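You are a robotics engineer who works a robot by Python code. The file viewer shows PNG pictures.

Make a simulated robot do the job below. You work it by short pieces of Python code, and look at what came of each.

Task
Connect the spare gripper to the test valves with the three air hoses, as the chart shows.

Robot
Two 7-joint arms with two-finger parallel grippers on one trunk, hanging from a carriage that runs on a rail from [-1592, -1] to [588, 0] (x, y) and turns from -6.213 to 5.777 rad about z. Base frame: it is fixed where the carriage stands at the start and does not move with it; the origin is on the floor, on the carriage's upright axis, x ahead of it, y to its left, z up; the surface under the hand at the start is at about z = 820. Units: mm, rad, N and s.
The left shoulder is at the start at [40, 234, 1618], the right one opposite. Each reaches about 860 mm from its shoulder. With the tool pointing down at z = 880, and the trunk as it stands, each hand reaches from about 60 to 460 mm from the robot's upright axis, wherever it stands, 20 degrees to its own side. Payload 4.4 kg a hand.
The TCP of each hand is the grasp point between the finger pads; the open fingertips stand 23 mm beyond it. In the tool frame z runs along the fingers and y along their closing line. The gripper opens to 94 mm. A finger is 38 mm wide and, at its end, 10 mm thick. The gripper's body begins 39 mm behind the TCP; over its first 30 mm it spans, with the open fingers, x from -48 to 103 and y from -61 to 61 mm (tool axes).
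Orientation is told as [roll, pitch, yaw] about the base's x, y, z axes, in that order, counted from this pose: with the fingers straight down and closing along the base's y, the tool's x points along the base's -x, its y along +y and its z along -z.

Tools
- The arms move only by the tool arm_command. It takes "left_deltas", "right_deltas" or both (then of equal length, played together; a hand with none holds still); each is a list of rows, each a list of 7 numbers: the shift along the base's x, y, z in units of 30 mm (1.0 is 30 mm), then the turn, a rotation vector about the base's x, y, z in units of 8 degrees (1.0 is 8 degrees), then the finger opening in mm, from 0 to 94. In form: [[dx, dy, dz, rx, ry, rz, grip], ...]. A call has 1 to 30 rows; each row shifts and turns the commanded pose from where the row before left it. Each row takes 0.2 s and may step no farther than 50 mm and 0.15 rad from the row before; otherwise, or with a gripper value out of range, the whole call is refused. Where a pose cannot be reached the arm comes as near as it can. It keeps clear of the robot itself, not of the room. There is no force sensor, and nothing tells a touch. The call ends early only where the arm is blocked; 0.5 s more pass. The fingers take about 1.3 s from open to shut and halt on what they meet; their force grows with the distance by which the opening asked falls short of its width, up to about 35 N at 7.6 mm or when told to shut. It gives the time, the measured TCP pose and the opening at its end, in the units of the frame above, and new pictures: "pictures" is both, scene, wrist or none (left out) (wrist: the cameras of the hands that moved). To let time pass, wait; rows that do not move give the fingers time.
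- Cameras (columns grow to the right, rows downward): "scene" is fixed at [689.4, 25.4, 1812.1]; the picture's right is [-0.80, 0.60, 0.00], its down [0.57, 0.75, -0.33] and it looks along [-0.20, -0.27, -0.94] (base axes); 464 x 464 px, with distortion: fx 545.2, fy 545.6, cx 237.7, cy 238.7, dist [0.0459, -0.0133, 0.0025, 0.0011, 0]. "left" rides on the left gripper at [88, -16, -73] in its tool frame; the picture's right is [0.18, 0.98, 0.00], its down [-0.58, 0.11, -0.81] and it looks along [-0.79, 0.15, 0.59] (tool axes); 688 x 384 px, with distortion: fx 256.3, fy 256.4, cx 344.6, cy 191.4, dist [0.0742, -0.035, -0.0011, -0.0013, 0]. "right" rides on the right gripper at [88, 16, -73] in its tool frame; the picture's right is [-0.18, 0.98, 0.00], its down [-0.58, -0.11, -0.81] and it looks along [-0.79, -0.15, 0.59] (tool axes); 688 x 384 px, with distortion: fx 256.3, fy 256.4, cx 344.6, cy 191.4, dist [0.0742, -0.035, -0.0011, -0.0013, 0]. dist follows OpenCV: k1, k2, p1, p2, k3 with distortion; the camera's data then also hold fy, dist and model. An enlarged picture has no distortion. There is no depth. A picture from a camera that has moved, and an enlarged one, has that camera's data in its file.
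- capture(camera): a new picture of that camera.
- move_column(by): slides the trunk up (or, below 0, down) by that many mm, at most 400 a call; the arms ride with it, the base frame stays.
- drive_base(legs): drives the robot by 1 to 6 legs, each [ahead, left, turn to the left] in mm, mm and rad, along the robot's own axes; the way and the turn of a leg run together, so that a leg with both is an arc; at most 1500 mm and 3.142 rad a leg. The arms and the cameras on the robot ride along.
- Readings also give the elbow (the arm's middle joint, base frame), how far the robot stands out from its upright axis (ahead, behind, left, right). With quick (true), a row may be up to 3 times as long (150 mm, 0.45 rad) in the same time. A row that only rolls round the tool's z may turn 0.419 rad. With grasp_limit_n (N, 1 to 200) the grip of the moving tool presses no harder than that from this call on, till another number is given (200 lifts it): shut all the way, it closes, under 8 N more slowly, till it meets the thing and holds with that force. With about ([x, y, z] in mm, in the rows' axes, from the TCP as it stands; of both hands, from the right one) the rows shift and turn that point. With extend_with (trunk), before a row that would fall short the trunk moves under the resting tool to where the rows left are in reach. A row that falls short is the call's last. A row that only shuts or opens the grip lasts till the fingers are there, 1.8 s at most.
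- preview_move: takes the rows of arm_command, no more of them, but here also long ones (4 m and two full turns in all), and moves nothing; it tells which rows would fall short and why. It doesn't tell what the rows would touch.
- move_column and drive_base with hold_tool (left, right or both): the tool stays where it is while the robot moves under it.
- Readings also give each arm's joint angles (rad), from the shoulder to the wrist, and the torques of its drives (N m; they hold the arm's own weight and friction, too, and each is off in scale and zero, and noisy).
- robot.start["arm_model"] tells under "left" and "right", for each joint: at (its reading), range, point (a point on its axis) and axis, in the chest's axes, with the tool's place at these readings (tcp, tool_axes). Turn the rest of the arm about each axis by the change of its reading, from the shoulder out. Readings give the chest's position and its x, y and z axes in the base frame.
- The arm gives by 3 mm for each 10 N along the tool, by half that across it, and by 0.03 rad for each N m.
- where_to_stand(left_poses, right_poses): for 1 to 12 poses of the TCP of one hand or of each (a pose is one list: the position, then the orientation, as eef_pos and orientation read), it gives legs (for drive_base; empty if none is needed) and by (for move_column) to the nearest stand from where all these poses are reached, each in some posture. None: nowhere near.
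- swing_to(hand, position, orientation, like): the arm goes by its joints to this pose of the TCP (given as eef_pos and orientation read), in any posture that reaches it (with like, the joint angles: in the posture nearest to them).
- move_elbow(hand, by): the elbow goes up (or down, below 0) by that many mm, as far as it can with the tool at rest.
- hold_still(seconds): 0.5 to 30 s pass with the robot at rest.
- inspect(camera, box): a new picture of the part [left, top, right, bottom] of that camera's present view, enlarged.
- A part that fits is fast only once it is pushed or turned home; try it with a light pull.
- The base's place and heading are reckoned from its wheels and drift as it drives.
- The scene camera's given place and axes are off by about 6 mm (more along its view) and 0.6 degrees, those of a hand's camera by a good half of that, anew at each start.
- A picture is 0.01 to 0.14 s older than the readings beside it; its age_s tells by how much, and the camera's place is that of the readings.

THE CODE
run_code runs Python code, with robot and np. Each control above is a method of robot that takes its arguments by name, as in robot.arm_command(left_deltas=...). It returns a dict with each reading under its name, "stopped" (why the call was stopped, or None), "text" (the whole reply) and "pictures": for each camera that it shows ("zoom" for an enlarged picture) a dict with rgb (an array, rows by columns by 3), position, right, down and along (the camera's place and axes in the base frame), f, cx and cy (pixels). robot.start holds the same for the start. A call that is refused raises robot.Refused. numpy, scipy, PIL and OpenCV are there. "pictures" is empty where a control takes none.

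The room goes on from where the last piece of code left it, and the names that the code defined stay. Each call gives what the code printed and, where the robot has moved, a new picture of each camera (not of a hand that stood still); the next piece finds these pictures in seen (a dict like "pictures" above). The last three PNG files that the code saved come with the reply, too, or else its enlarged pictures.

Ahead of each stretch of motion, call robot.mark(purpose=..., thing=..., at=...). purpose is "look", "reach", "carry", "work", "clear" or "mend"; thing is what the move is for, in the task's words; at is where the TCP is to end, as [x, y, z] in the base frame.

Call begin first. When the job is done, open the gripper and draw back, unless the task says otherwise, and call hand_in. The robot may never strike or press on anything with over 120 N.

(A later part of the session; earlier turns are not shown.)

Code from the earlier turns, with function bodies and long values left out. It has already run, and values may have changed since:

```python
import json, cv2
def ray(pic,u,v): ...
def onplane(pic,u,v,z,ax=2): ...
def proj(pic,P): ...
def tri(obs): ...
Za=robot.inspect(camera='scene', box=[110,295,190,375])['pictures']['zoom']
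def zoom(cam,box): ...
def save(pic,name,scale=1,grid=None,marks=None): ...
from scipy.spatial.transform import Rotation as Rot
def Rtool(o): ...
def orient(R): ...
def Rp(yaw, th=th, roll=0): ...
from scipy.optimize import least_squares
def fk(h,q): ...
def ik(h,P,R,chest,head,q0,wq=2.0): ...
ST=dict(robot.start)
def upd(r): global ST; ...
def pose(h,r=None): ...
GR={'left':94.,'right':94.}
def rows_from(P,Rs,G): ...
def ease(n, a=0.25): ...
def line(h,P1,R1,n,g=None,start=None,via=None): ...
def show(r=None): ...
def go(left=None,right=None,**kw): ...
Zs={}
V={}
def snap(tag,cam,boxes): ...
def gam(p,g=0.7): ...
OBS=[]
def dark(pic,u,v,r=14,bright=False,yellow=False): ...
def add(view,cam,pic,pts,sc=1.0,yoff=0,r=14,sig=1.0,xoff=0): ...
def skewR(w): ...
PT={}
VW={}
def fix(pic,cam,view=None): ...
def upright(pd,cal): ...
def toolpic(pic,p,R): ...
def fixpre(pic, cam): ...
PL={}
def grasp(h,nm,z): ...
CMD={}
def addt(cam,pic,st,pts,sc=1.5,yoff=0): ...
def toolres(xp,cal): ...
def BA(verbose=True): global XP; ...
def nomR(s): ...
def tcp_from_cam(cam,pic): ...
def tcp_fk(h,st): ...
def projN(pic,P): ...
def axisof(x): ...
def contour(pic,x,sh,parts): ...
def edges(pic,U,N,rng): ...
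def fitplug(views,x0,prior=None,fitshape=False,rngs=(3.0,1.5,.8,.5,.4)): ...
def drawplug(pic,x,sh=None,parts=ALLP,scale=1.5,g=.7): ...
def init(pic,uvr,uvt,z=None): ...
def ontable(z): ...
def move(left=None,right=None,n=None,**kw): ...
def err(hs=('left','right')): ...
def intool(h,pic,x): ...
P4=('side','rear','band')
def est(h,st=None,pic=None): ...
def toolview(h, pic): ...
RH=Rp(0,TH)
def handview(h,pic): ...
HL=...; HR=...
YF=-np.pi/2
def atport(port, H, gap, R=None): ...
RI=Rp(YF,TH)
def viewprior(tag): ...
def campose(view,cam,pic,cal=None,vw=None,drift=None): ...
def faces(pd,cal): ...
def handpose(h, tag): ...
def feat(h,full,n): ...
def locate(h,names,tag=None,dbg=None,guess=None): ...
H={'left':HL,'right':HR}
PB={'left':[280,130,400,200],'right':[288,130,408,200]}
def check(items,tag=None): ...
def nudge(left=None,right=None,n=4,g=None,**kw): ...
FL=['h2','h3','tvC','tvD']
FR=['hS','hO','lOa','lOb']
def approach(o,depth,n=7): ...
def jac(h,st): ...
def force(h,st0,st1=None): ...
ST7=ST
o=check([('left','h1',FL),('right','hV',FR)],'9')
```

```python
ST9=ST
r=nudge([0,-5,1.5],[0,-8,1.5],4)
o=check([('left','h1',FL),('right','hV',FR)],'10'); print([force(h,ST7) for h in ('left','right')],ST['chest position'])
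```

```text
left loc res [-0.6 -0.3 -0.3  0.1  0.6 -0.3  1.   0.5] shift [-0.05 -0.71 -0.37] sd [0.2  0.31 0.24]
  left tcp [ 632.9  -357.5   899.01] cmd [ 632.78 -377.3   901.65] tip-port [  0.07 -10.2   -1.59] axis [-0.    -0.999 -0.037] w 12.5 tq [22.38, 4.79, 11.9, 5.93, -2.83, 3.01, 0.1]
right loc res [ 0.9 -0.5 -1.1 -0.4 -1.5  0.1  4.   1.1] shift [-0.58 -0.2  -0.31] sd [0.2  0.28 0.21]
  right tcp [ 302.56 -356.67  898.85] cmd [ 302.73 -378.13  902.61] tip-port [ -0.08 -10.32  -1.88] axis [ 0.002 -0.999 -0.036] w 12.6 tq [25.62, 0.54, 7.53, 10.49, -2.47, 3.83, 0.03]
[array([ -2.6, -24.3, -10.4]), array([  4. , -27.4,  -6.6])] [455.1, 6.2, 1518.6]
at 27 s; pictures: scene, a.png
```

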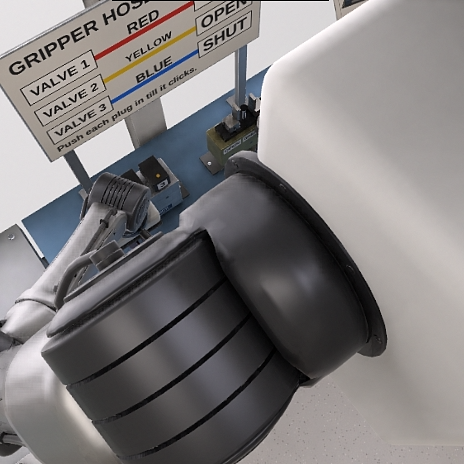

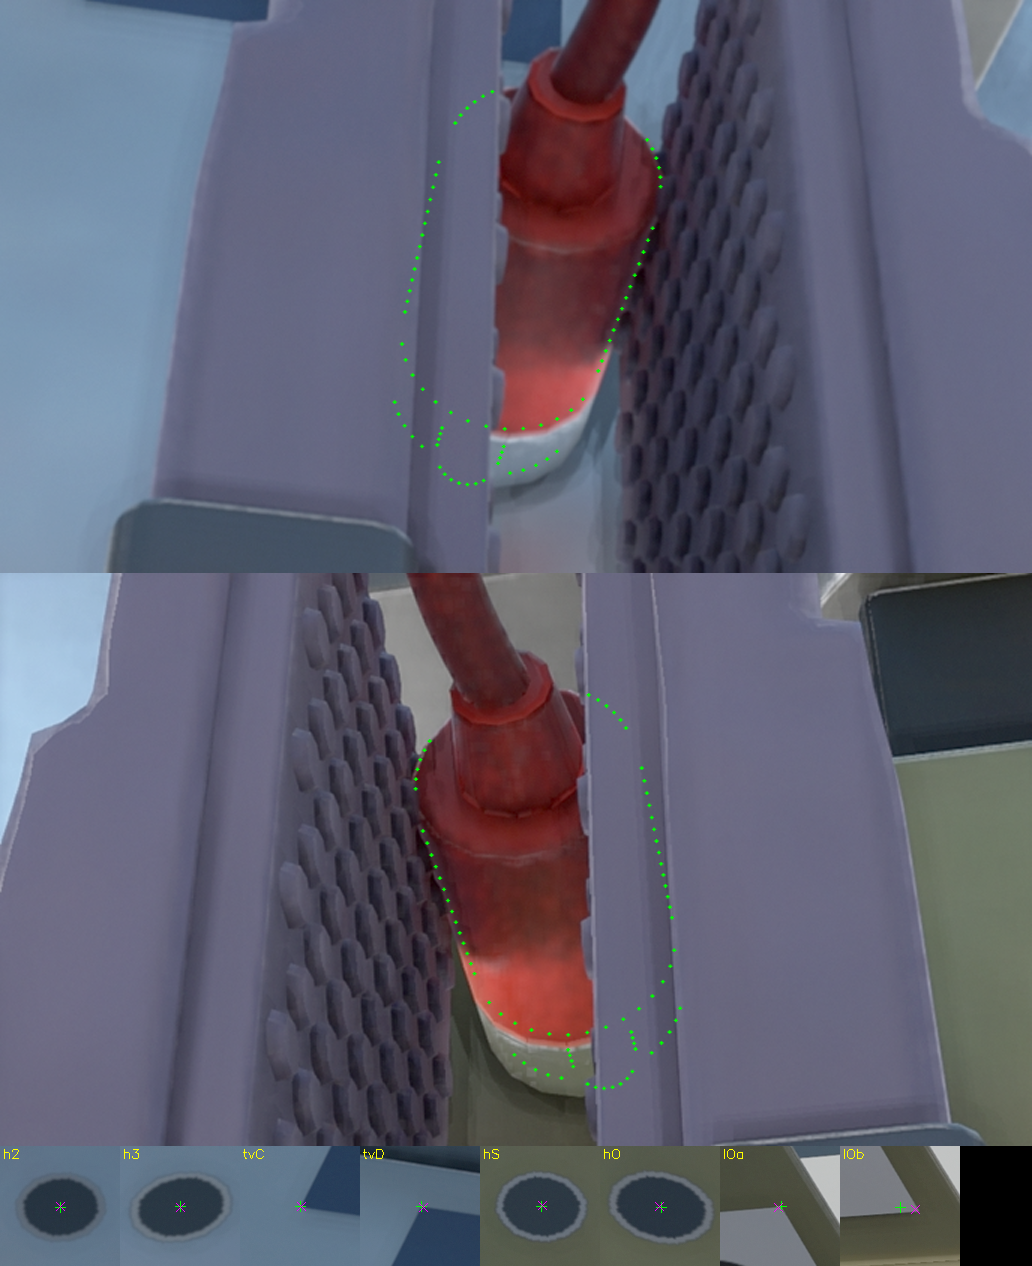

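```python
robot.mark(purpose='work',thing='light pull on the red air hose plugs',at=[633,-351,899.5])
r=nudge(np.array([632.78,-350.5,899.5])-CMD['left'][0],np.array([302.73,-351.0,900.1])-CMD['right'][0],6)
o=check([('left','h1',FL),('right','hV',FR)],'11'); print([force(h,ST7) for h in ('left','right')],ST['chest position'])
```

```text
left loc res [-0.5 -0.2 -0.5  0.   0.7 -0.4  1.1  0.5] shift [-0.43 -0.12 -0.56] sd [0.2  0.31 0.24]
  left tcp [ 633.15 -356.22  899.12] cmd [ 632.78 -350.5   899.5 ] tip-port [ 0.13 -9.51 -0.15] axis [-0.002 -1.    -0.006] w 12.5 tq [5.67, 5.86, 2.19, 9.64, 0.82, -0.35, 0.28]
right loc res [ 0.1  0.2 -0.3 -0.3  0.1  0.4  0.1 -0.2] shift [-0.13 -0.16  0.17] sd [0.18 0.22 0.18]
  right tcp [ 302.63 -356.19  899.19] cmd [ 302.73 -351.    900.1 ] tip-port [ -0.01 -10.48  -0.07] axis [ 0.001 -1.    -0.003] w 12.6 tq [5.68, 0.58, 0.27, 9.19, 0.48, -0.64, 0.03]
[array([ 0.7, 10.7,  5.4]), array([1.5, 9.9, 6.3])] [454.7, -1.4, 1517.8]
at 29 s; pictures: scene, a.png
```

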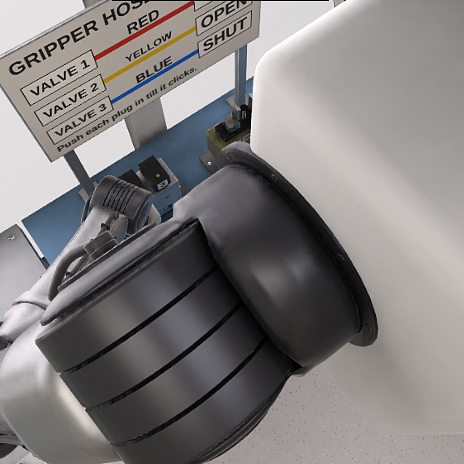

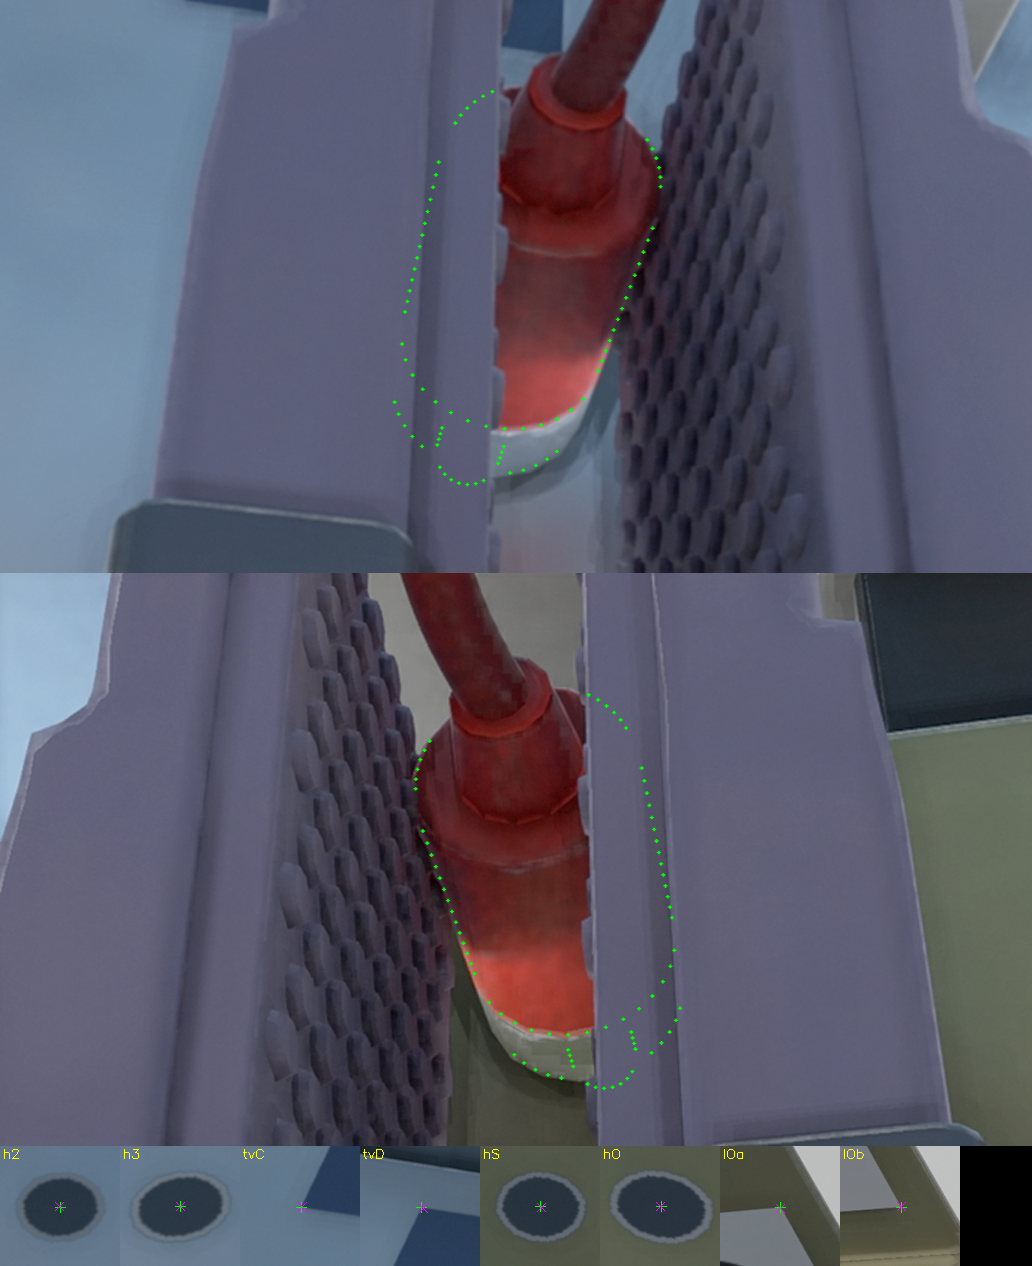

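```python
def release(yn,rise):
    rows={}
    for h in ('left','right'):
        d=yn[h]-CMD[h][0]; rr=[[*map(float,d*k/30),0,0,0,0.] for k in np.diff(ease(2))]
        rr+=[[0,0,0,0,0,0,30.]]
        GR[h]=30.
        rr+=line(h,rise[h],CMD[h][1],6,32,start=(yn[h],CMD[h][1]),via=[yn[h]+[0,0,40]]); rows[h]=rr; CMD[h]=(np.array(rise[h],float),CMD[h][1])
    return go(rows['left'],rows['right'])
robot.mark(purpose='clear',thing='let go of the red air hose plugs',at=[636,-335,965])
r=release({'left':np.array([632.8,-358,899.5]),'right':np.array([302.7,-358,900.1])},{'left':[636,-335,965],'right':[300,-335,965]}); err()
zl12=snap('L12','left',[[280,95,400,162]]); zr12=snap('R12','right',[[288,95,408,162]])
save(np.vstack([gam(zl12[0]),gam(zr12[0])]),'a.png',1.5)
```

```text
left cam [ 636.8 -335.6  965.5] err cam [ 0.8 -0.6  0.5] read [0.  0.4 0.3] fk [ 2.8 -2.1  1. ] rot [ 0.15 -0.12 -0.05] w 31.2 tq [9.56, 5.53, 4.58, 8.4, 0.1, 0.41, 0.17]
right cam [ 301.9 -334.1  966.3] err cam [1.9 0.9 1.3] read [2.1 0.8 1.5] fk [ 3.1 -0.2  0.8] rot [-0.46 -0.08  0.07] w 32.0 tq [7.91, 0.77, 1.39, 8.2, -0.05, 0.09, 0.04]
at 31 s; pictures: scene, right, left, a.png
```

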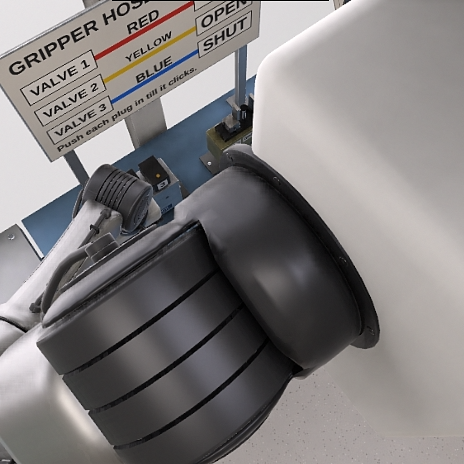

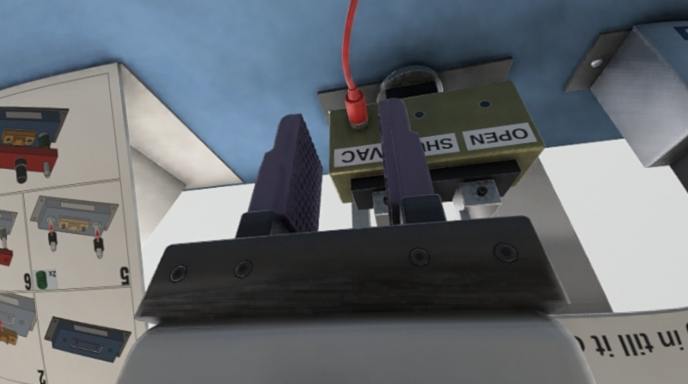

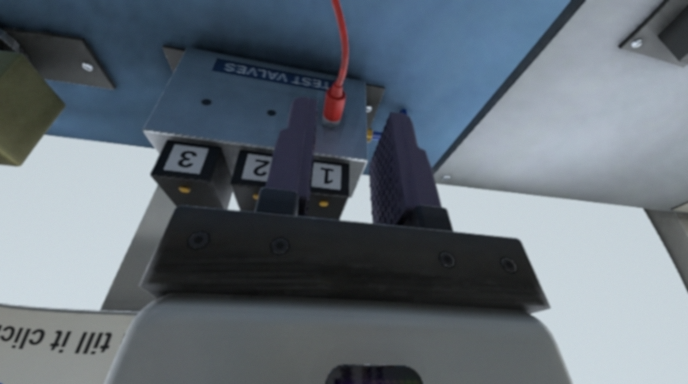

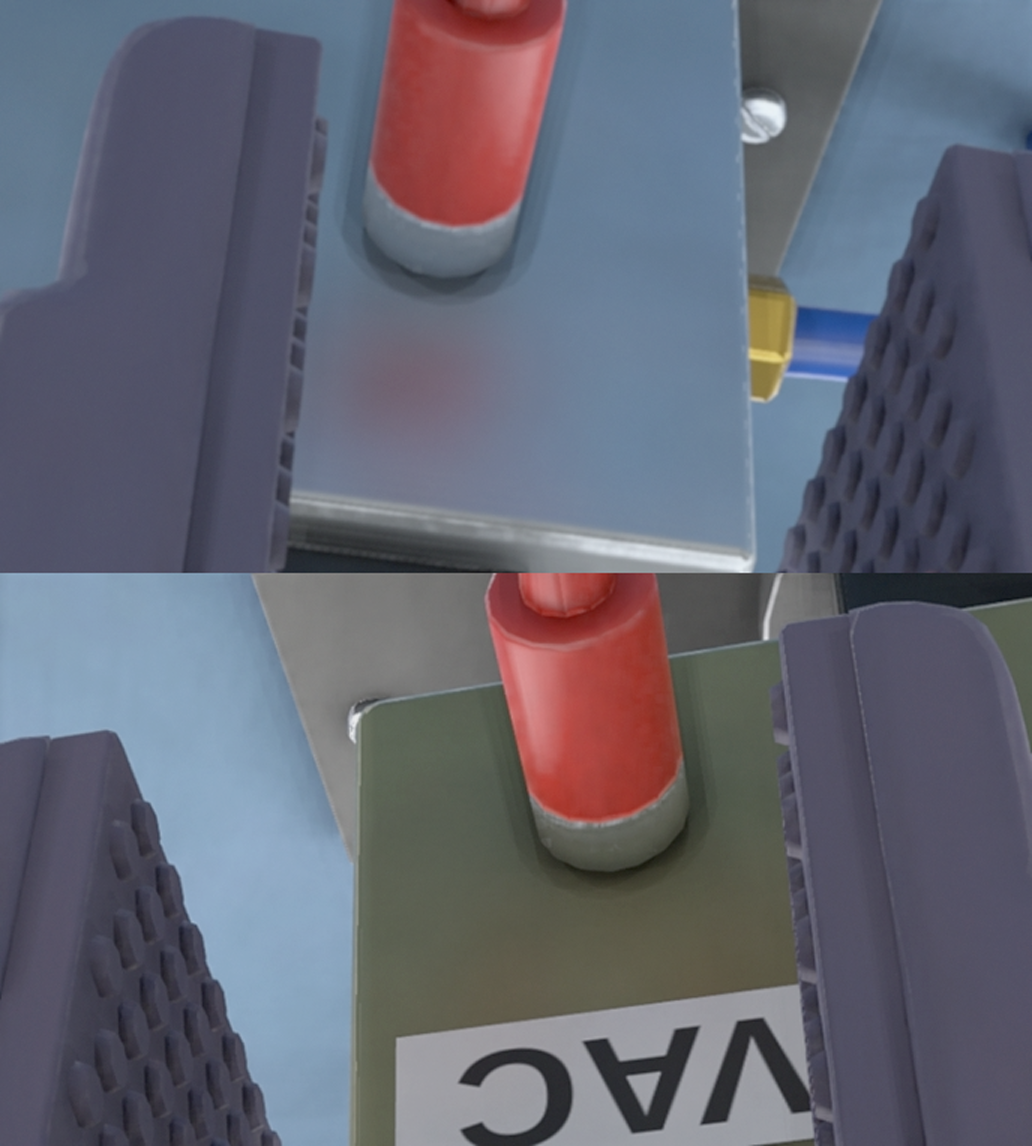

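```python
def seat(h,port,names,tag,parts=('side','rear','band','front')):
    dbg=[]; locate(h,names,tag,dbg); full=fix(V[tag]['full'],h,tag); uv=proj(full,PT[port]+[0,14,0])
    l=int(np.clip(uv[0]-57,0,573)); t=int(np.clip(uv[1]-32,0,320)); z=fix(zoom(h,[l,t,l+115,t+64]),h,tag); V[tag]['seat'+port]=z
    p=PT[port]
    x,_,e=fitplug([(z,parts)],np.r_[p+[0,.5,0],YF,0],lambda q:[(q[0]-p[0])/.3,(q[2]-p[2])/.1,(q[3]-YF)/.02,q[4]/.01],rngs=(1.5,1,.6,.4))
    print(port,'collar-port',(x[:3]-p).round(2),np.degrees(x[3:]).round(1),round(e,2))
    while len(dbg)<8: dbg.append(np.zeros((120,120,3),np.uint8))
    return np.vstack([drawplug(z,x,parts=parts),cv2.copyMakeBorder(np.hstack(dbg[:8]),0,0,0,72,cv2.BORDER_CONSTANT)])
a=seat('left','h1',['h2','h3','tvC','tvD','l3a','l3b','l3c','l3d'],'L12'); b=seat('right','hV',['hS','hO','lOa','lOb','lOc','lOd','lVc','lVd'],'R12')
save(np.vstack([a,b]),'a.png')
print(handpose('left','L12')[0],handpose('right','R12')[0])
```

```text
left loc res [-0.6 -0.  -0.8 -0.1  0.5 -0.4  0.9  0.1 -0.6  0.7 -1.2 -1.2  1.2 -0.   1.4  0.8] shift [-0.46 -0.16 -0.08] sd [0.23 0.32 0.26]
h1 collar-port [ 0.15  1.49 -0.03] [-90.   -0.5] 0.52
right loc res [ 0.  -0.3 -0.3 -0.6 -0.4  0.1 -0.3 -0.4  2.3  1.2 -0.5  1.7  1.3 -0.6 -1.   0. ] shift [-0.78 -0.34 -0.5 ] sd [0.22 0.25 0.24]
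hV collar-port [-0.23  0.35 -0.01] [-90.3  -0.6] 0.49
[ 636.35  -335.786  965.442] [ 301.155 -334.448  965.806]
at 31 s; pictures: a.png
```

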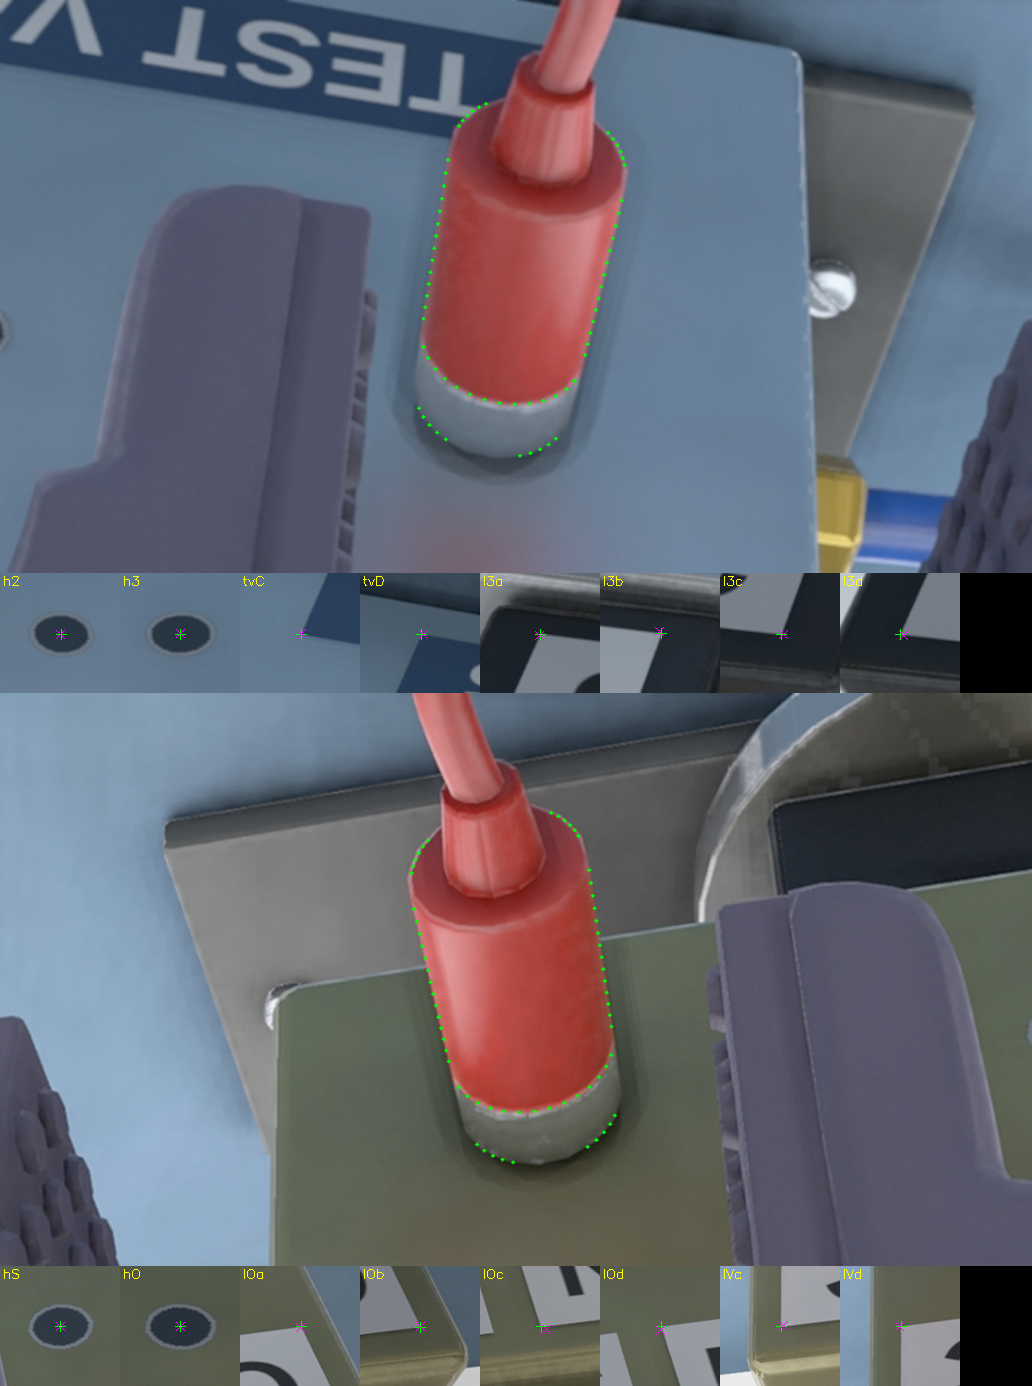

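```python
for h in ('left','right'):
    q0=np.array(V['7'+h[0]]['st'][h+'_joint angles']); t0=np.array(V['7'+h[0]]['st'][h+'_joint torques'])
    for k in ('7','8','9','10','11'):
        st=V[k+h[0]]['st']; p,Rw=handpose(h,k+h[0]); pf,Rf=tcp_fk(h,st)
        J=jac(h,st); dt=np.array(st[h+'_joint torques'])-t0
        print(h,k,'vis',p.round(1),'fk-vis',(pf-p).round(1),'rot',Rot.from_matrix(Rw@Rot.from_euler('z',-YF).as_matrix()).as_rotvec().round(4),'fkrot',Rot.from_matrix(Rf@RI.T).as_rotvec().round(4),'chest',st['chest position'],st['chest axes'][2],'dtq',dt.round(1))
    print(J.round(2))
```

```text
left 7 vis [ 633.2 -348.6  899.1] fk-vis [ 1.3  1.  -0.7] rot [ 0.002  0.003 -0.004] fkrot [ 0.002  0.002 -0.002] chest [455.7, 0.9, 1517.4] [-0.0001, -0.0007, 1.0] dtq [0. 0. 0. 0. 0. 0. 0.]
left 8 vis [ 633.  -352.8  899.4] fk-vis [-0.4  0.2 -0.7] rot [ 0.01   0.001 -0.001] fkrot [ 0.01   0.    -0.001] chest [454.2, 2.2, 1517.1] [-0.0001, -0.0027, 1.0] dtq [ 4.8 -1.4  2.  -0.8 -1.1  0.8 -0. ]
left 9 vis [ 632.9 -357.4  899.2] fk-vis [1.  0.8 0.4] rot [ 0.02  -0.002 -0.003] fkrot [ 0.019 -0.002 -0.   ] chest [455.5, 5.0, 1518.0] [-0.0002, -0.0052, 1.0] dtq [10.3 -2.2  5.7 -1.3 -2.5  2.1 -0.1]
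left 10 vis [ 632.9 -357.5  899. ] fk-vis [0.  1.4 0.6] rot [ 0.027 -0.002 -0.   ] fkrot [ 0.03  -0.001 -0.   ] chest [455.1, 6.2, 1518.6] [0.0, -0.0072, 1.0] dtq [11.7 -1.   6.5 -2.1 -2.7  2.4 -0.1]
left 11 vis [ 633.2 -356.2  899.1] fk-vis [-0.2  0.1  1. ] rot [-0.004  0.004 -0.002] fkrot [-0.003  0.004 -0.003] chest [454.7, -1.4, 1517.8] [0.0002, 0.0019, 1.0] dtq [-5.   0.1 -3.2  1.6  0.9 -0.9  0.1]
[[ 0.01  0.69  0.07 -0.35 -0.07 -0.14  0.  ]
 [-0.62 -0.01 -0.38  0.03  0.12 -0.08 -0.  ]
 [ 0.32 -0.06  0.19  0.24 -0.01  0.01 -0.  ]
 [-1.    0.02 -0.54 -0.28  0.77 -0.52  0.  ]
 [-0.02 -0.93  0.3   0.82  0.51  0.85  0.11]
 [ 0.    0.37  0.79 -0.5   0.39 -0.09  0.99]]
right 7 vis [ 302.7 -348.1  898.9] fk-vis [ 1.7  0.6 -0.4] rot [-0.003 -0.004  0.004] fkrot [-0.003 -0.005  0.005] chest [455.7, 0.9, 1517.4] [-0.0001, -0.0007, 1.0] dtq [0. 0. 0. 0. 0. 0. 0.]
right 8 vis [ 302.7 -354.4  899. ] fk-vis [-0.8 -0.4 -0.8] rot [ 0.007 -0.001  0.003] fkrot [ 0.004 -0.     0.   ] chest [454.2, 2.2, 1517.1] [-0.0001, -0.0027, 1.0] dtq [ 4.  -2.3  1.   0.6 -0.4  1.1 -0. ]
right 9 vis [ 302.7 -355.9  898.9] fk-vis [ 0.5  1.  -0.2] rot [ 0.012 -0.     0.002] fkrot [ 0.013  0.001 -0.   ] chest [455.5, 5.0, 1518.0] [-0.0002, -0.0052, 1.0] dtq [ 7.9 -1.1  2.5  0.4 -1.   2.2 -0.1]
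right 10 vis [ 302.6 -356.7  898.9] fk-vis [0.5 0.8 0. ] rot [0.028 0.002 0.002] fkrot [0.031 0.003 0.001] chest [455.1, 6.2, 1518.6] [0.0, -0.0072, 1.0] dtq [15.5 -1.7  5.   2.4 -2.1  3.6 -0. ]
right 11 vis [ 302.6 -356.2  899.2] fk-vis [0.  0.1 0.3] rot [-0.006 -0.002  0.001] fkrot [-0.005 -0.001 -0.   ] chest [454.7, -1.4, 1517.8] [0.0002, 0.0019, 1.0] dtq [-4.5 -1.6 -2.2  1.1  0.9 -0.9 -0. ]
[[ 0.01 -0.63 -0.27  0.23  0.12  0.1  -0.  ]
 [-0.62 -0.01 -0.27 -0.14  0.09 -0.13  0.  ]
 [ 0.31 -0.08  0.1   0.31 -0.01  0.01 -0.  ]
 [-1.   -0.02 -0.32 -0.74  0.59 -0.79  0.  ]
 [-0.02  1.   -0.03 -0.62 -0.78 -0.61 -0.11]
 [ 0.   -0.03 -0.95  0.27 -0.21  0.07 -0.99]]
at 31 s; pictures: none, as the robot has not moved
```

```python
robot.mark(purpose='mend',thing='red plug at valve 1, not quite home',at=[633,-356.5,899.3])
s0=handpose('left','L12'); Rnow=s0[1]@RH
T=PT['h1']+[0.1,1.5+31.5,18.3]
r=move(dict(P=T,R=RI,g=25,start=(s0[0],Rnow),via=[T+[0,0,35]]),None,6)
p,Rw=locate('left',FL,'13l'); print(p,T)
z=zoom('left',PB['left']); hv=handview('left',z)
x,_,e=fitplug([(hv,P4)],np.r_[Rw.T@(PT['h1']+[0,1.5,0]-p),0,0],lambda q:[q[4]/0.01,(q[2]-(Rw.T@(PT['h1']-p))[2])/.2],rngs=(1.5,1,.6,.4)); print(x,e,p+Rw@x[:3]-PT['h1'])
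save(drawplug(hv,x),'a.png')
```

```text
left cam [ 632.3 -355.8  899.5] err cam [-0.6  0.9  0.3] read [-0.4  1.3 -0.2] fk [-0.4  1.5  0.9] rot [-0.28  0.22 -0.15] w 30.1 tq [9.38, 5.02, 4.15, 8.36, 0.1, 0.57, 0.18]
left loc res [-0.6 -0.2 -0.3  0.3  0.6 -0.5  1.   0.1] shift [-0.15 -0.23 -0.44] sd [0.2  0.31 0.24]
[ 632.181 -356.037  899.058] [ 632.958 -356.705  899.119]
[ 32.617   1.289 -18.671   0.008  -0.007] 0.6345883647432584 [ 0.467  0.957 -0.276]
at 33 s; pictures: scene, left, a.png
```

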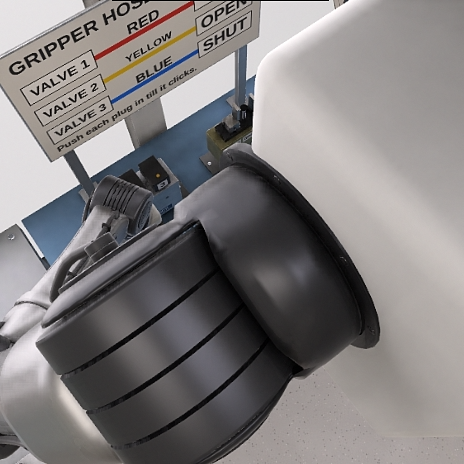

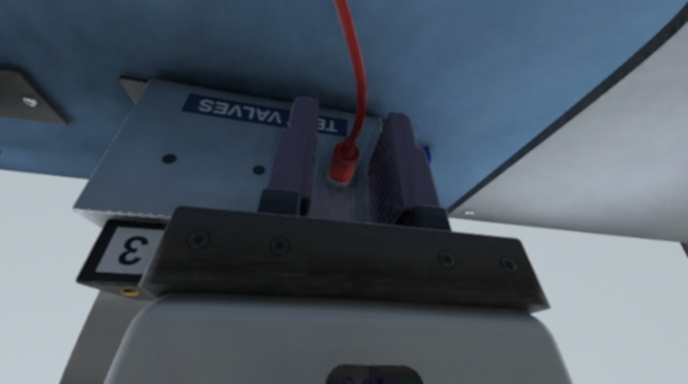

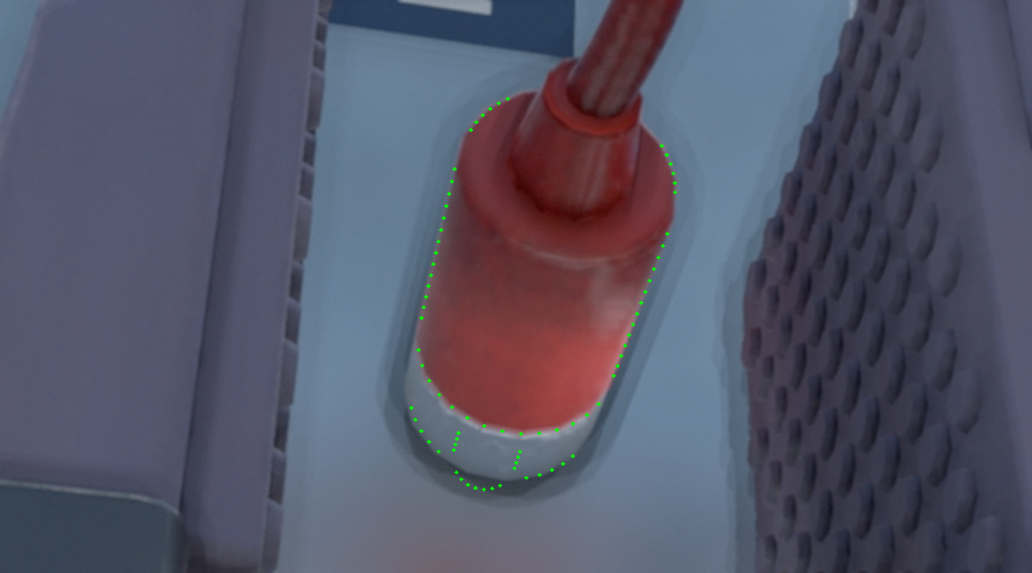

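```python
_edges0=edges
MASK=[None]
def edges(pic,U,N,rng):
    E,ok=_edges0(pic,U,N,rng)
    if MASK[0]=='left': ok&=U[:,0]>342
    if MASK[0]=='right': ok&=U[:,0]<382
    return E,ok
def heldfit(h,prior):
    hv=handview(h,zoom(h,PB[h])); MASK[0]=h
    try: x,_,e=fitplug([(hv,P4)],H[h],prior,rngs=(1.2,.8,.5,.4))
    finally: MASK[0]=None
    return x,e,hv
def gapnow(h,port,names,tag=None):
    p,Rw=locate(h,names,tag or 'tmp'+h); q=Rw.T@(PT[port]-p); ay=Rw.T@[0,-1,0]
    def pr(x):
        w=p+Rw@x[:3]-PT[port]; return [w[2]/.05,x[1]/.4,x[3]/.01,(x[4]-ay[2]+.009)/.015]
    x,e,hv=heldfit(h,pr); w=p+Rw@x[:3]-PT[port]
    print('  ',h,'tcp',p.round(2),'cmd',CMD[h][0].round(1),'GAP',w.round(2),'held',x.round(3),'e',round(e,2),'pitch',(Rw@[1,0,0])[2].round(3),'w',ST[h+'_gripper_width'],'tq',ST[h+'_joint torques'])
    return drawplug(hv,x)
def shove(spec,n=5,pre=None):
    # spec: hand -> (dx,dy,dz,rx)
    rows={}
    for h,d in spec.items():
        d=np.array(d,float); rows[h]=(pre or {}).get(h,[])+[[*map(float,d[:3]*k/30),float(d[3]*k/np.radians(8)),0,0,float(GR[h])] for k in np.diff(ease(n))]
        CMD[h]=(CMD[h][0]+d[:3],skewR([d[3],0,0])@CMD[h][1])
    return go(rows.get('left'),rows.get('right'))
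r=go([[1.1/30,0,0,0,0,0,0.]]); CMD['left']=(CMD['left'][0]+[1.1,0,0],CMD['left'][1])
H['left'][:]=[32.3,0,-18.4,0,-.007]
a=gapnow('left','h1',FL); ST14=ST
robot.mark(purpose='work',thing='press the red plug home in valve 1',at=[633,-358,899.3])
r=shove({'left':(0,-21,3.8,-0.026)},6)
b=gapnow('left','h1',FL,'15l'); print(force('left',ST14)); save(np.vstack([a,b]),'a.png')
```

```text
left loc res [-0.7 -0.2 -0.4  0.1  0.8 -0.3  1.1  0.5] shift [-0.51 -0.55 -0.22] sd [0.2  0.32 0.24]
   left tcp [ 633.53 -355.78  898.98] cmd [ 634.1 -356.7  899.1] GAP [ 0.55  1.76 -0.  ] held [ 32.124   0.017 -18.25   -0.001  -0.022] e 0.44 pitch 0.003 w 12.8 tq [9.45, 5.45, 4.16, 8.39, 0.0, 0.35, 0.19]
left loc res [-0.3 -0.2 -0.7  0.   0.7 -0.4  1.   0.6] shift [-0.01 -0.11 -0.43] sd [0.19 0.31 0.24]
   left tcp [ 633.17 -358.1   898.8 ] cmd [ 634.1 -377.7  902.9] GAP [ 0.13  0.77 -0.  ] held [ 30.999   0.116 -17.703   0.007  -0.002] e 0.53 pitch -0.009 w 12.7 tq [27.63, 5.34, 15.56, 6.33, -3.84, 3.08, 0.07]
[ -0.7 -32.6  -5.6]
at 35 s; pictures: scene, right, left, a.png
```

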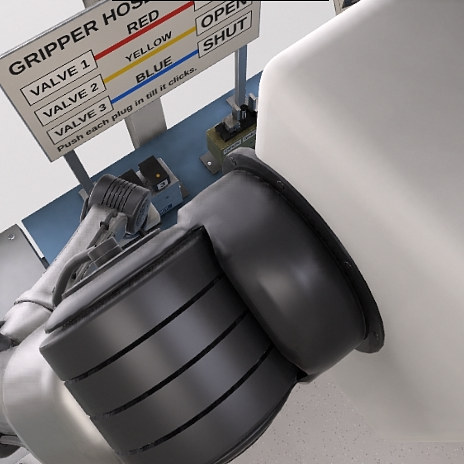

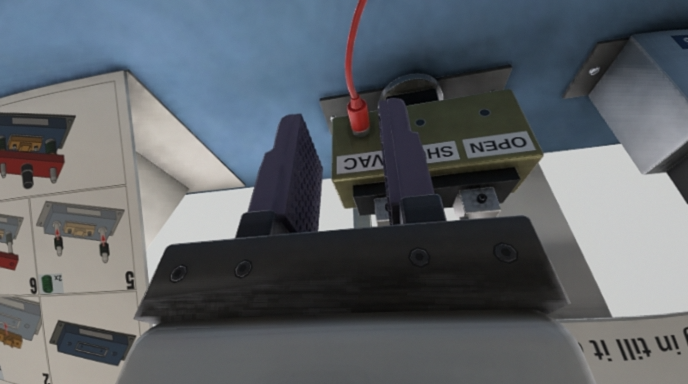

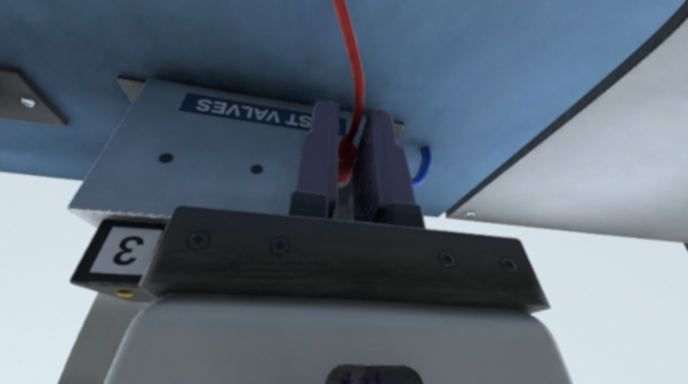

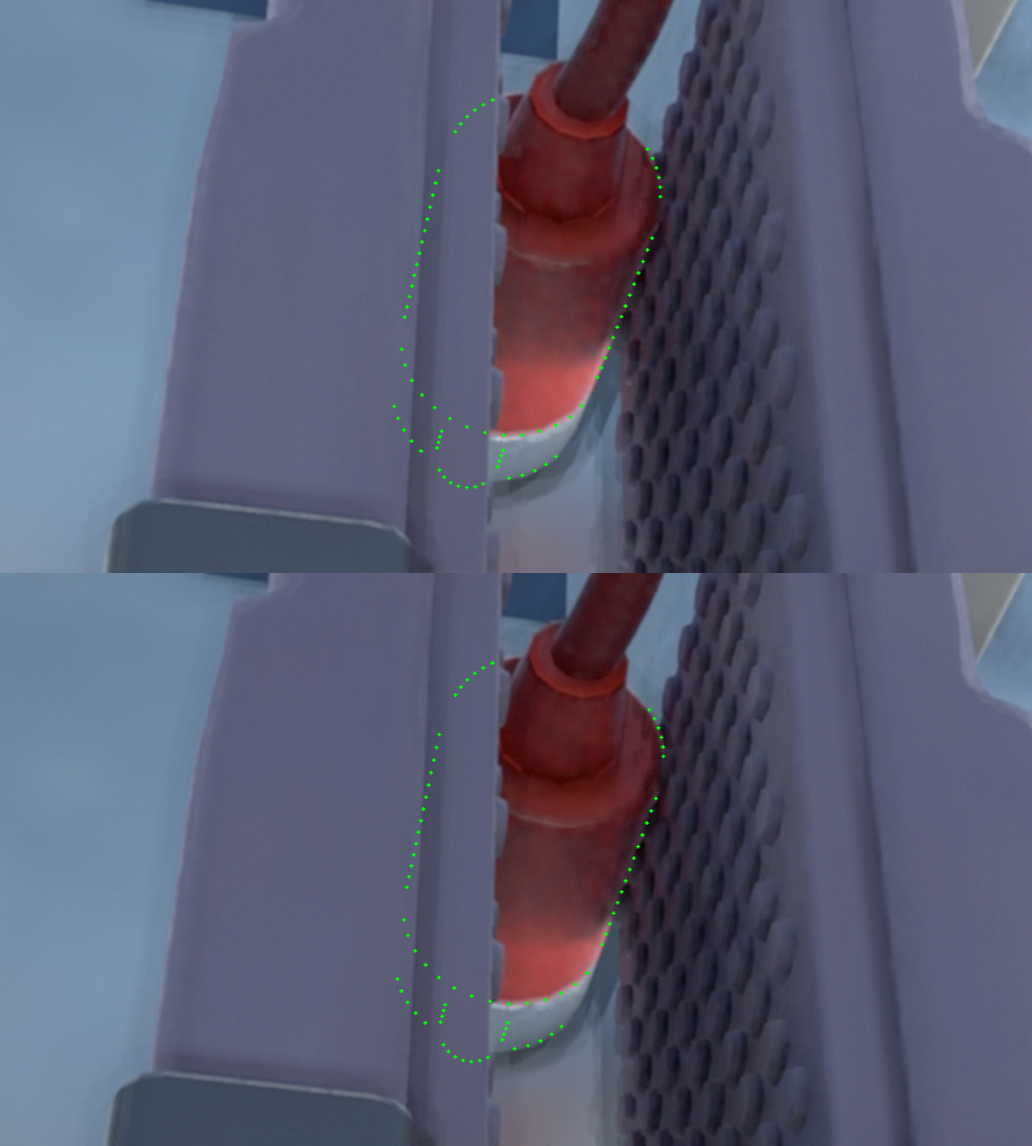

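```python
robot.mark(purpose='work',thing='light pull on the red plug at valve 1',at=[633,-352,899])
r=shove({'left':(-0.6,25.5,-4.7,0.032)},6)
b=gapnow('left','h1',FL,'16l'); print(force('left',ST14)); save(b,'a.png')
```

```text
left loc res [-0.4 -0.4 -0.4  0.3  0.7 -0.3  1.   0.4] shift [ 0.44 -0.55 -0.57] sd [0.2  0.31 0.24]
   left tcp [ 633.11 -358.04  898.33] cmd [ 633.5 -352.2  898.2] GAP [ 0.11  1.2  -0.  ] held [ 30.356   0.08  -17.692   0.011  -0.019] e 0.44 pitch 0.006 w 12.7 tq [4.76, 6.55, 1.66, 9.36, 0.95, -0.48, 0.27]
[1.8 9.8 4.8]
at 37 s; pictures: scene, right, a.png
```

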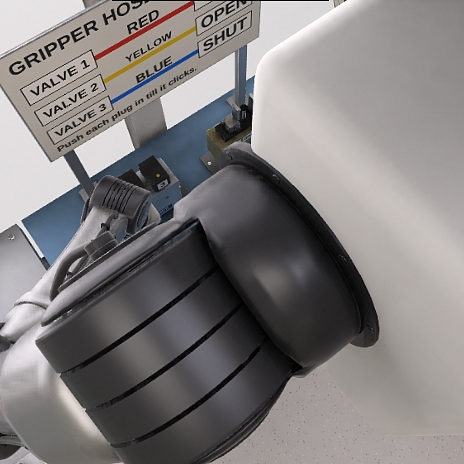

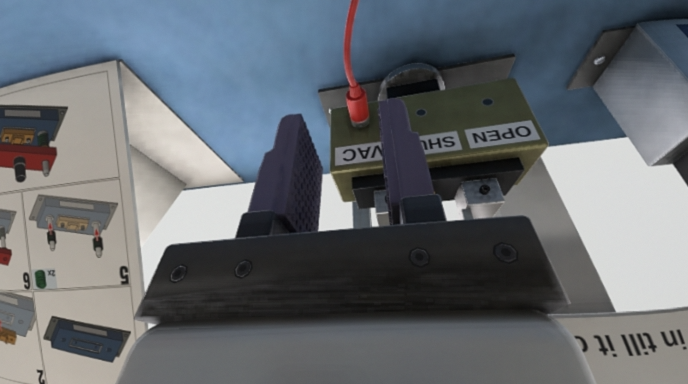

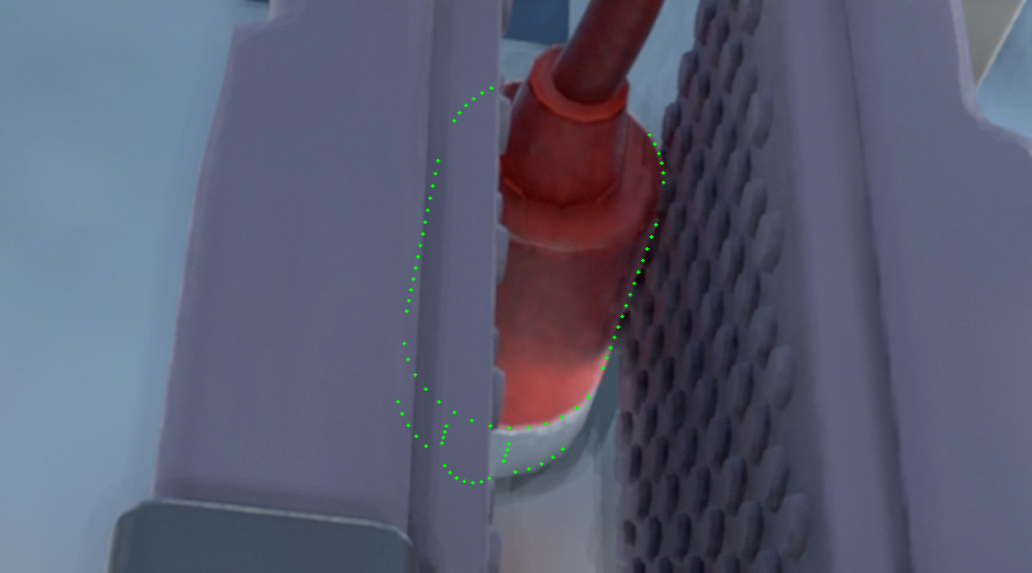

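```python
def release(yn,rise):
    rows={}
    for h in yn:
        d=yn[h]-CMD[h][0]; w=Rot.from_matrix(RI@CMD[h][1].T).as_rotvec()/np.radians(8)
        rr=[[*map(float,d*k/30),*map(float,w*k),0.] for k in np.diff(ease(2))]
        rr+=[[0,0,0,0,0,0,28.]]
        GR[h]=28.
        rr+=line(h,rise[h],RI,6,28,start=(yn[h],RI),via=[yn[h]+[0,0,40]]); rows[h]=rr; CMD[h]=(np.array(rise[h],float),RI)
    return go(rows.get('left'),rows.get('right'))
robot.mark(purpose='clear',thing='let go of the red plug at valve 1',at=[636,-333,965])
r=release({'left':np.array([633.5,-359.5,898.7])},{'left':[636,-333,965]}); err(['left'])
a=seat('left','h1',['h2','h3','tvC','tvD','l3a','l3b','l3c','l3d'],'L17'); b=seat('right','hV',['hS','hO','lOa','lOb','lOc','lOd','lVc','lVd'],'R17')
save(np.vstack([a,b]),'a.png')
```

```text
left cam [ 636.3 -331.9  965.6] err cam [0.3 1.1 0.6] read [0.4 0.6 1. ] fk [ 1.   2.2 -0.8] rot [-0.33  0.34 -0.21] w 27.4 tq [8.51, 5.69, 5.01, 7.83, 0.05, 0.39, 0.2]
left loc res [-0.9 -0.3 -0.8  0.1  0.3 -0.1  0.8  0.3 -0.3  0.6 -1.1 -1.4  1.2 -0.3  1.4  0.7] shift [-0.88 -0.17 -0.7 ] sd [0.24 0.33 0.27]
h1 collar-port [ 0.18  0.97 -0.02] [-89.8  -0.1] 0.49
right loc res [-0.2 -0.3 -0.4 -0.7 -0.2  0.  -0.1 -0.5  2.4  1.2 -0.4  1.7  1.2 -0.3 -1.2  0.2] shift [-0.81 -0.3   0.31] sd [0.22 0.25 0.23]
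hV collar-port [-0.17  0.4  -0.02] [-90.3  -0.6] 0.5
at 39 s; pictures: scene, left, a.png
```

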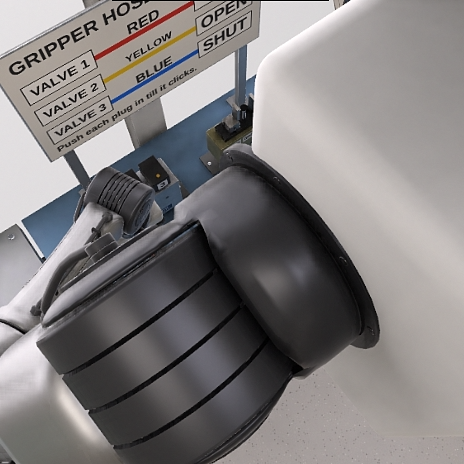

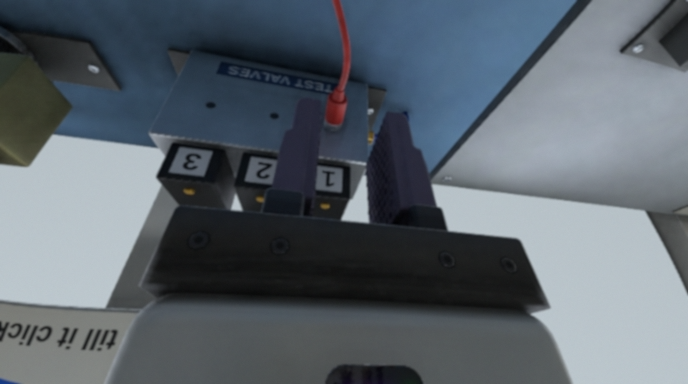

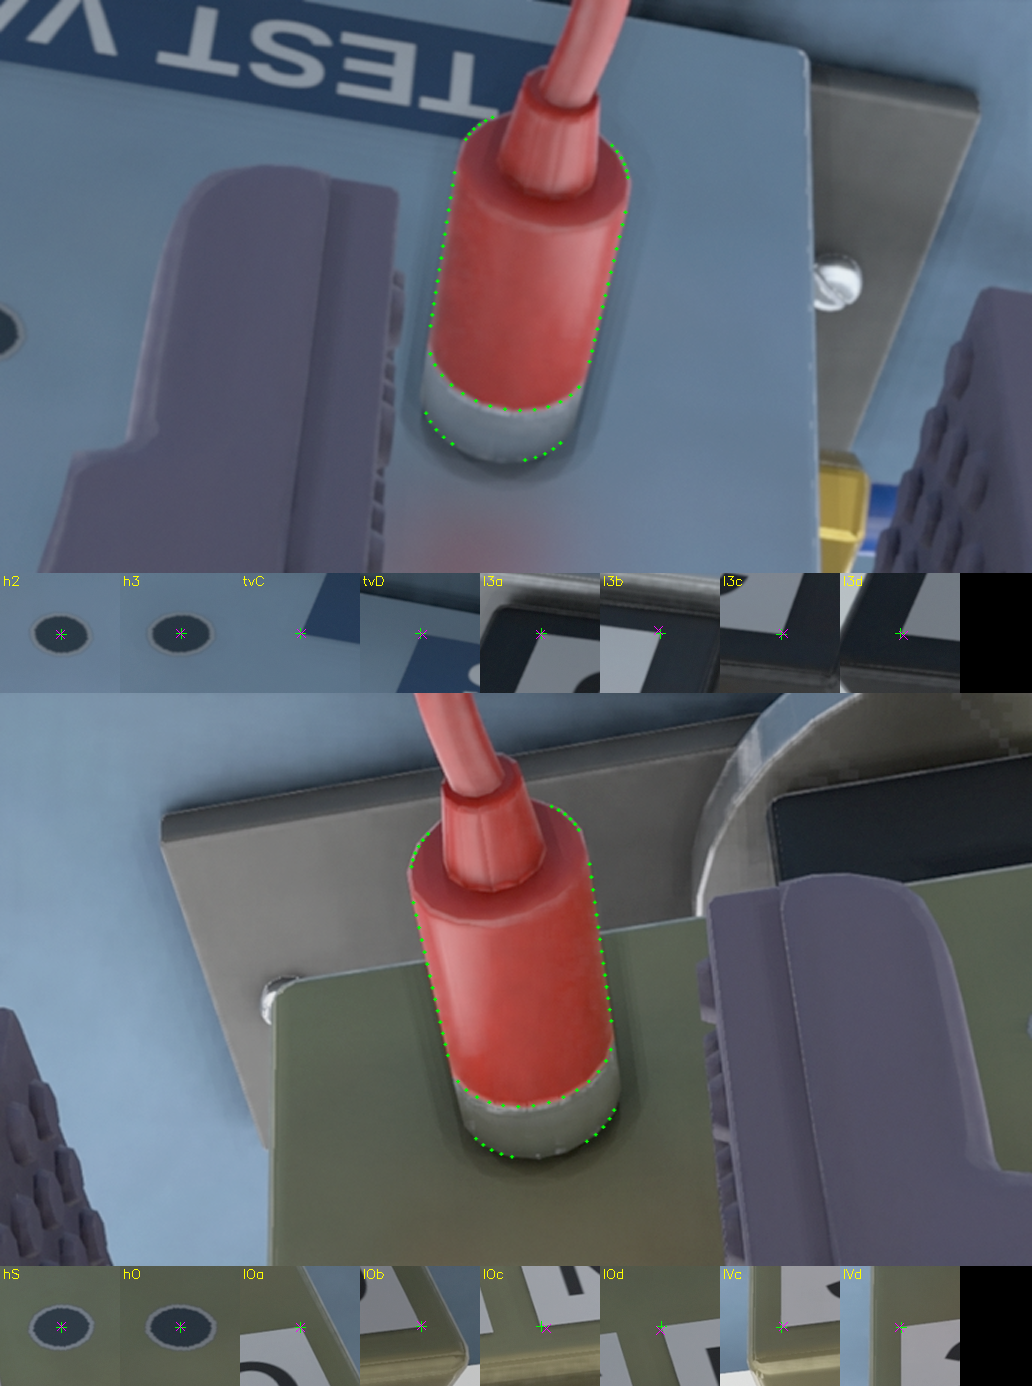

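```python
def addauto(tag):
    h=V[tag]['cam']
    for z,n,u,v,s in V[tag]['ob']:
        pr=projN(fix(z,h,tag),PT[n])[0]
        if np.hypot(*(pr-[u,v]))<5: OBS.append((tag,h,z,n,u,v,s))
for t in ('L12','R12','7l','7r','13l','11r'): addauto(t)
for t in ('L17','R17'): pass
sd=BA()
for n in ('h1','h2','h3','hO','hS','hV','k5','vpm','gpp'): print(n,PT[n].round(2),sd[n].round(1))
ZT=819.0
for nm,z,pts in (('red1',Za,[(212,134.5),(243,119.5),(316,84)]),('blue1',Za,[(75,335),(105,319),(178,279)]),('yellow1',Za,[(195,437),(226,421),(299,381)]),
                 ('red2',Zs['e2'],[(379,69),(358,81),(289,116)]),('blue2',Zs['e2'],[(268,215),(246,228),(177,263)]),('yellow2',Zs['e2'],[(399,311),(378,325),(308,360)])):
    f=fix(z,'scene','S'); P=np.array([onplane(f,*uv,826) for uv in pts]); d=P[0]-P[2]
    PL[nm]=(P[1],np.arctan2(d[1],d[0])); print(nm,P[1].round(1),np.degrees(PL[nm][1]).round(1))
OFF={'left':32.0,'right':33.0}
PgL,RgL=grasp('left','blue1',897); PgR,RgR=grasp('right','blue2',897); print(PgL,PgR)
tl=dict(P=PgL,R=RgL,g=30,via=[PgL+[-15,-25,65]]); tr=dict(P=PgR,R=RgR,g=30,via=[PgR+[10,-35,65]])
print(robot.preview_move(left_deltas=line('left',PgL,RgL,15,via=tl['via']),right_deltas=line('right',PgR,RgR,15,via=tr['via']))['text'])
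robot.mark(purpose='reach',thing='blue air hose, both plugs',at=[float(PgL[0]),float(PgL[1]),844.5])
r=move(tl,tr,15); show()
zl=snap('L20','left',[[280,60,400,128]]); zr=snap('R20','right',[[288,60,408,128]])
save(np.vstack([gam(zl[0]),gam(zr[0])]),'a.png',1.5)
```

```text
rms 0.44 n 237 tool rms 0.29 XP [ 27.   39.4  21.6 -47.9  26.1  47.2 -58.1  19.2   0.9  23. ]
left [-1.11  1.59  0.59] [-0.1   0.11 -0.21] sd [0.2 0.7 0.5] [0.09 0.08 0.04]
right [-0.35 -0.16  3.57] [-0.11 -0.28 -0.32] sd [0.2 0.7 0.5] [0.09 0.07 0.04]
scene [-6.01 -1.41  6.94] [ 0.5   0.24 -0.39] sd [2.3 2.1 1.4] [0.12 0.13 0.14]
drift [-0.966  0.549  0.003] {'11r': [0.3, 0.0, 0.3], '13l': [0.0, 0.0, -0.3], '7l': [-0.0, -0.3, 0.1], '7r': [-0.8, -0.2, -0.0], 'L0': [0.1, -0.0, 0.1], 'L12': [-0.3, 0.1, 0.0], 'L2': [0.3, 0.4, 0.0], 'L3': [0.2, -0.1, 0.2], 'L6': [0.1, 0.1, 0.1], 'R0': [-0.2, 0.1, -0.2], 'R12': [-0.4, -0.1, -0.4], 'R2': [0.4, -0.0, -0.3], 'R3': [-0.0, 0.2, -0.1], 'R6': [0.1, -0.1, 0.4], 'S': [0.1, -0.1, -0.0]}
h1 [ 633.08 -389.39  881.04] [0.3 0.5 0.9]
h2 [ 588.12 -389.4   881.05] [0.3 0.5 0.9]
h3 [ 543.14 -389.38  881.02] [0.3 0.5 0.9]
hO [ 393.22 -389.31  881.21] [0.3 0.5 0.9]
hS [ 348.2  -389.38  881.14] [0.2 0.5 0.9]
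hV [ 303.18 -389.49  881.09] [0.3 0.5 0.9]
k5 [  77.75 -236.42  818.87] [1.2 0.6 1.8]
vpm [ 493.96 -395.36  822.48] [0.3 0.5 0.9]
gpp [ 432.91 -402.67  823.18] [0.4 0.6 1. ]
red1 [ 687.4 -235.5  826. ] -9.7
blue1 [ 755.4 -209.   826. ] -7.3
yellow1 [ 742.6 -161.5  826. ] -8.0
red2 [ 152.  -167.9  826. ] 172.1
blue2 [ 219.2 -149.7  826. ] 172.1
yellow2 [207.1 -97.3 826. ] 172.1
[ 723.701 -204.978  897.   ] [ 251.885 -154.169  897.   ]
every row is in reach
left cam [ 723.8 -204.3  896.3] err cam [ 0.1  0.7 -0.7] read [ 0.2  0.6 -0.5] fk [ 0.3  1.3 -1.5] rot [0.33 0.38 0.14] w 29.6 tq [1.62, 8.17, 2.04, 9.4, 0.12, 0.31, 0.15]
right cam [ 251.3 -153.2  896. ] err cam [-0.6  1.  -1. ] read [-1.2  1.2 -0.7] fk [ 0.7  0.7 -1.2] rot [-0.1  -0.51 -0.15] w 30.1 tq [-3.63, -2.42, -1.02, 8.18, -0.02, 0.17, 0.08]
left [723.9, -204.4, 896.5] [0.005, -0.097, -0.125] w 29.6 q [-0.164, 0.693, -0.827, 1.782, 0.265, -1.225, 2.304] el [911.6, -2.9, 1216.3] tq [1.62, 8.17, 2.04, 9.4, 0.12, 0.31, 0.15]
right [250.7, -153.0, 896.3] [0.0, -0.094, 3.002] w 30.1 q [-0.593, 0.005, -0.127, 1.84, -0.166, -1.281, 1.89] el [220.9, 141.1, 1190.8] tq [-3.63, -2.42, -1.02, 8.18, -0.02, 0.17, 0.08]
t 43.0 [457.1, 4.1, -1.548] [456.0, 0.8, 1516.8] [265.0, 212.0, 540.0, 293.0]
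at 43 s; pictures: scene, right, left, a.png
```

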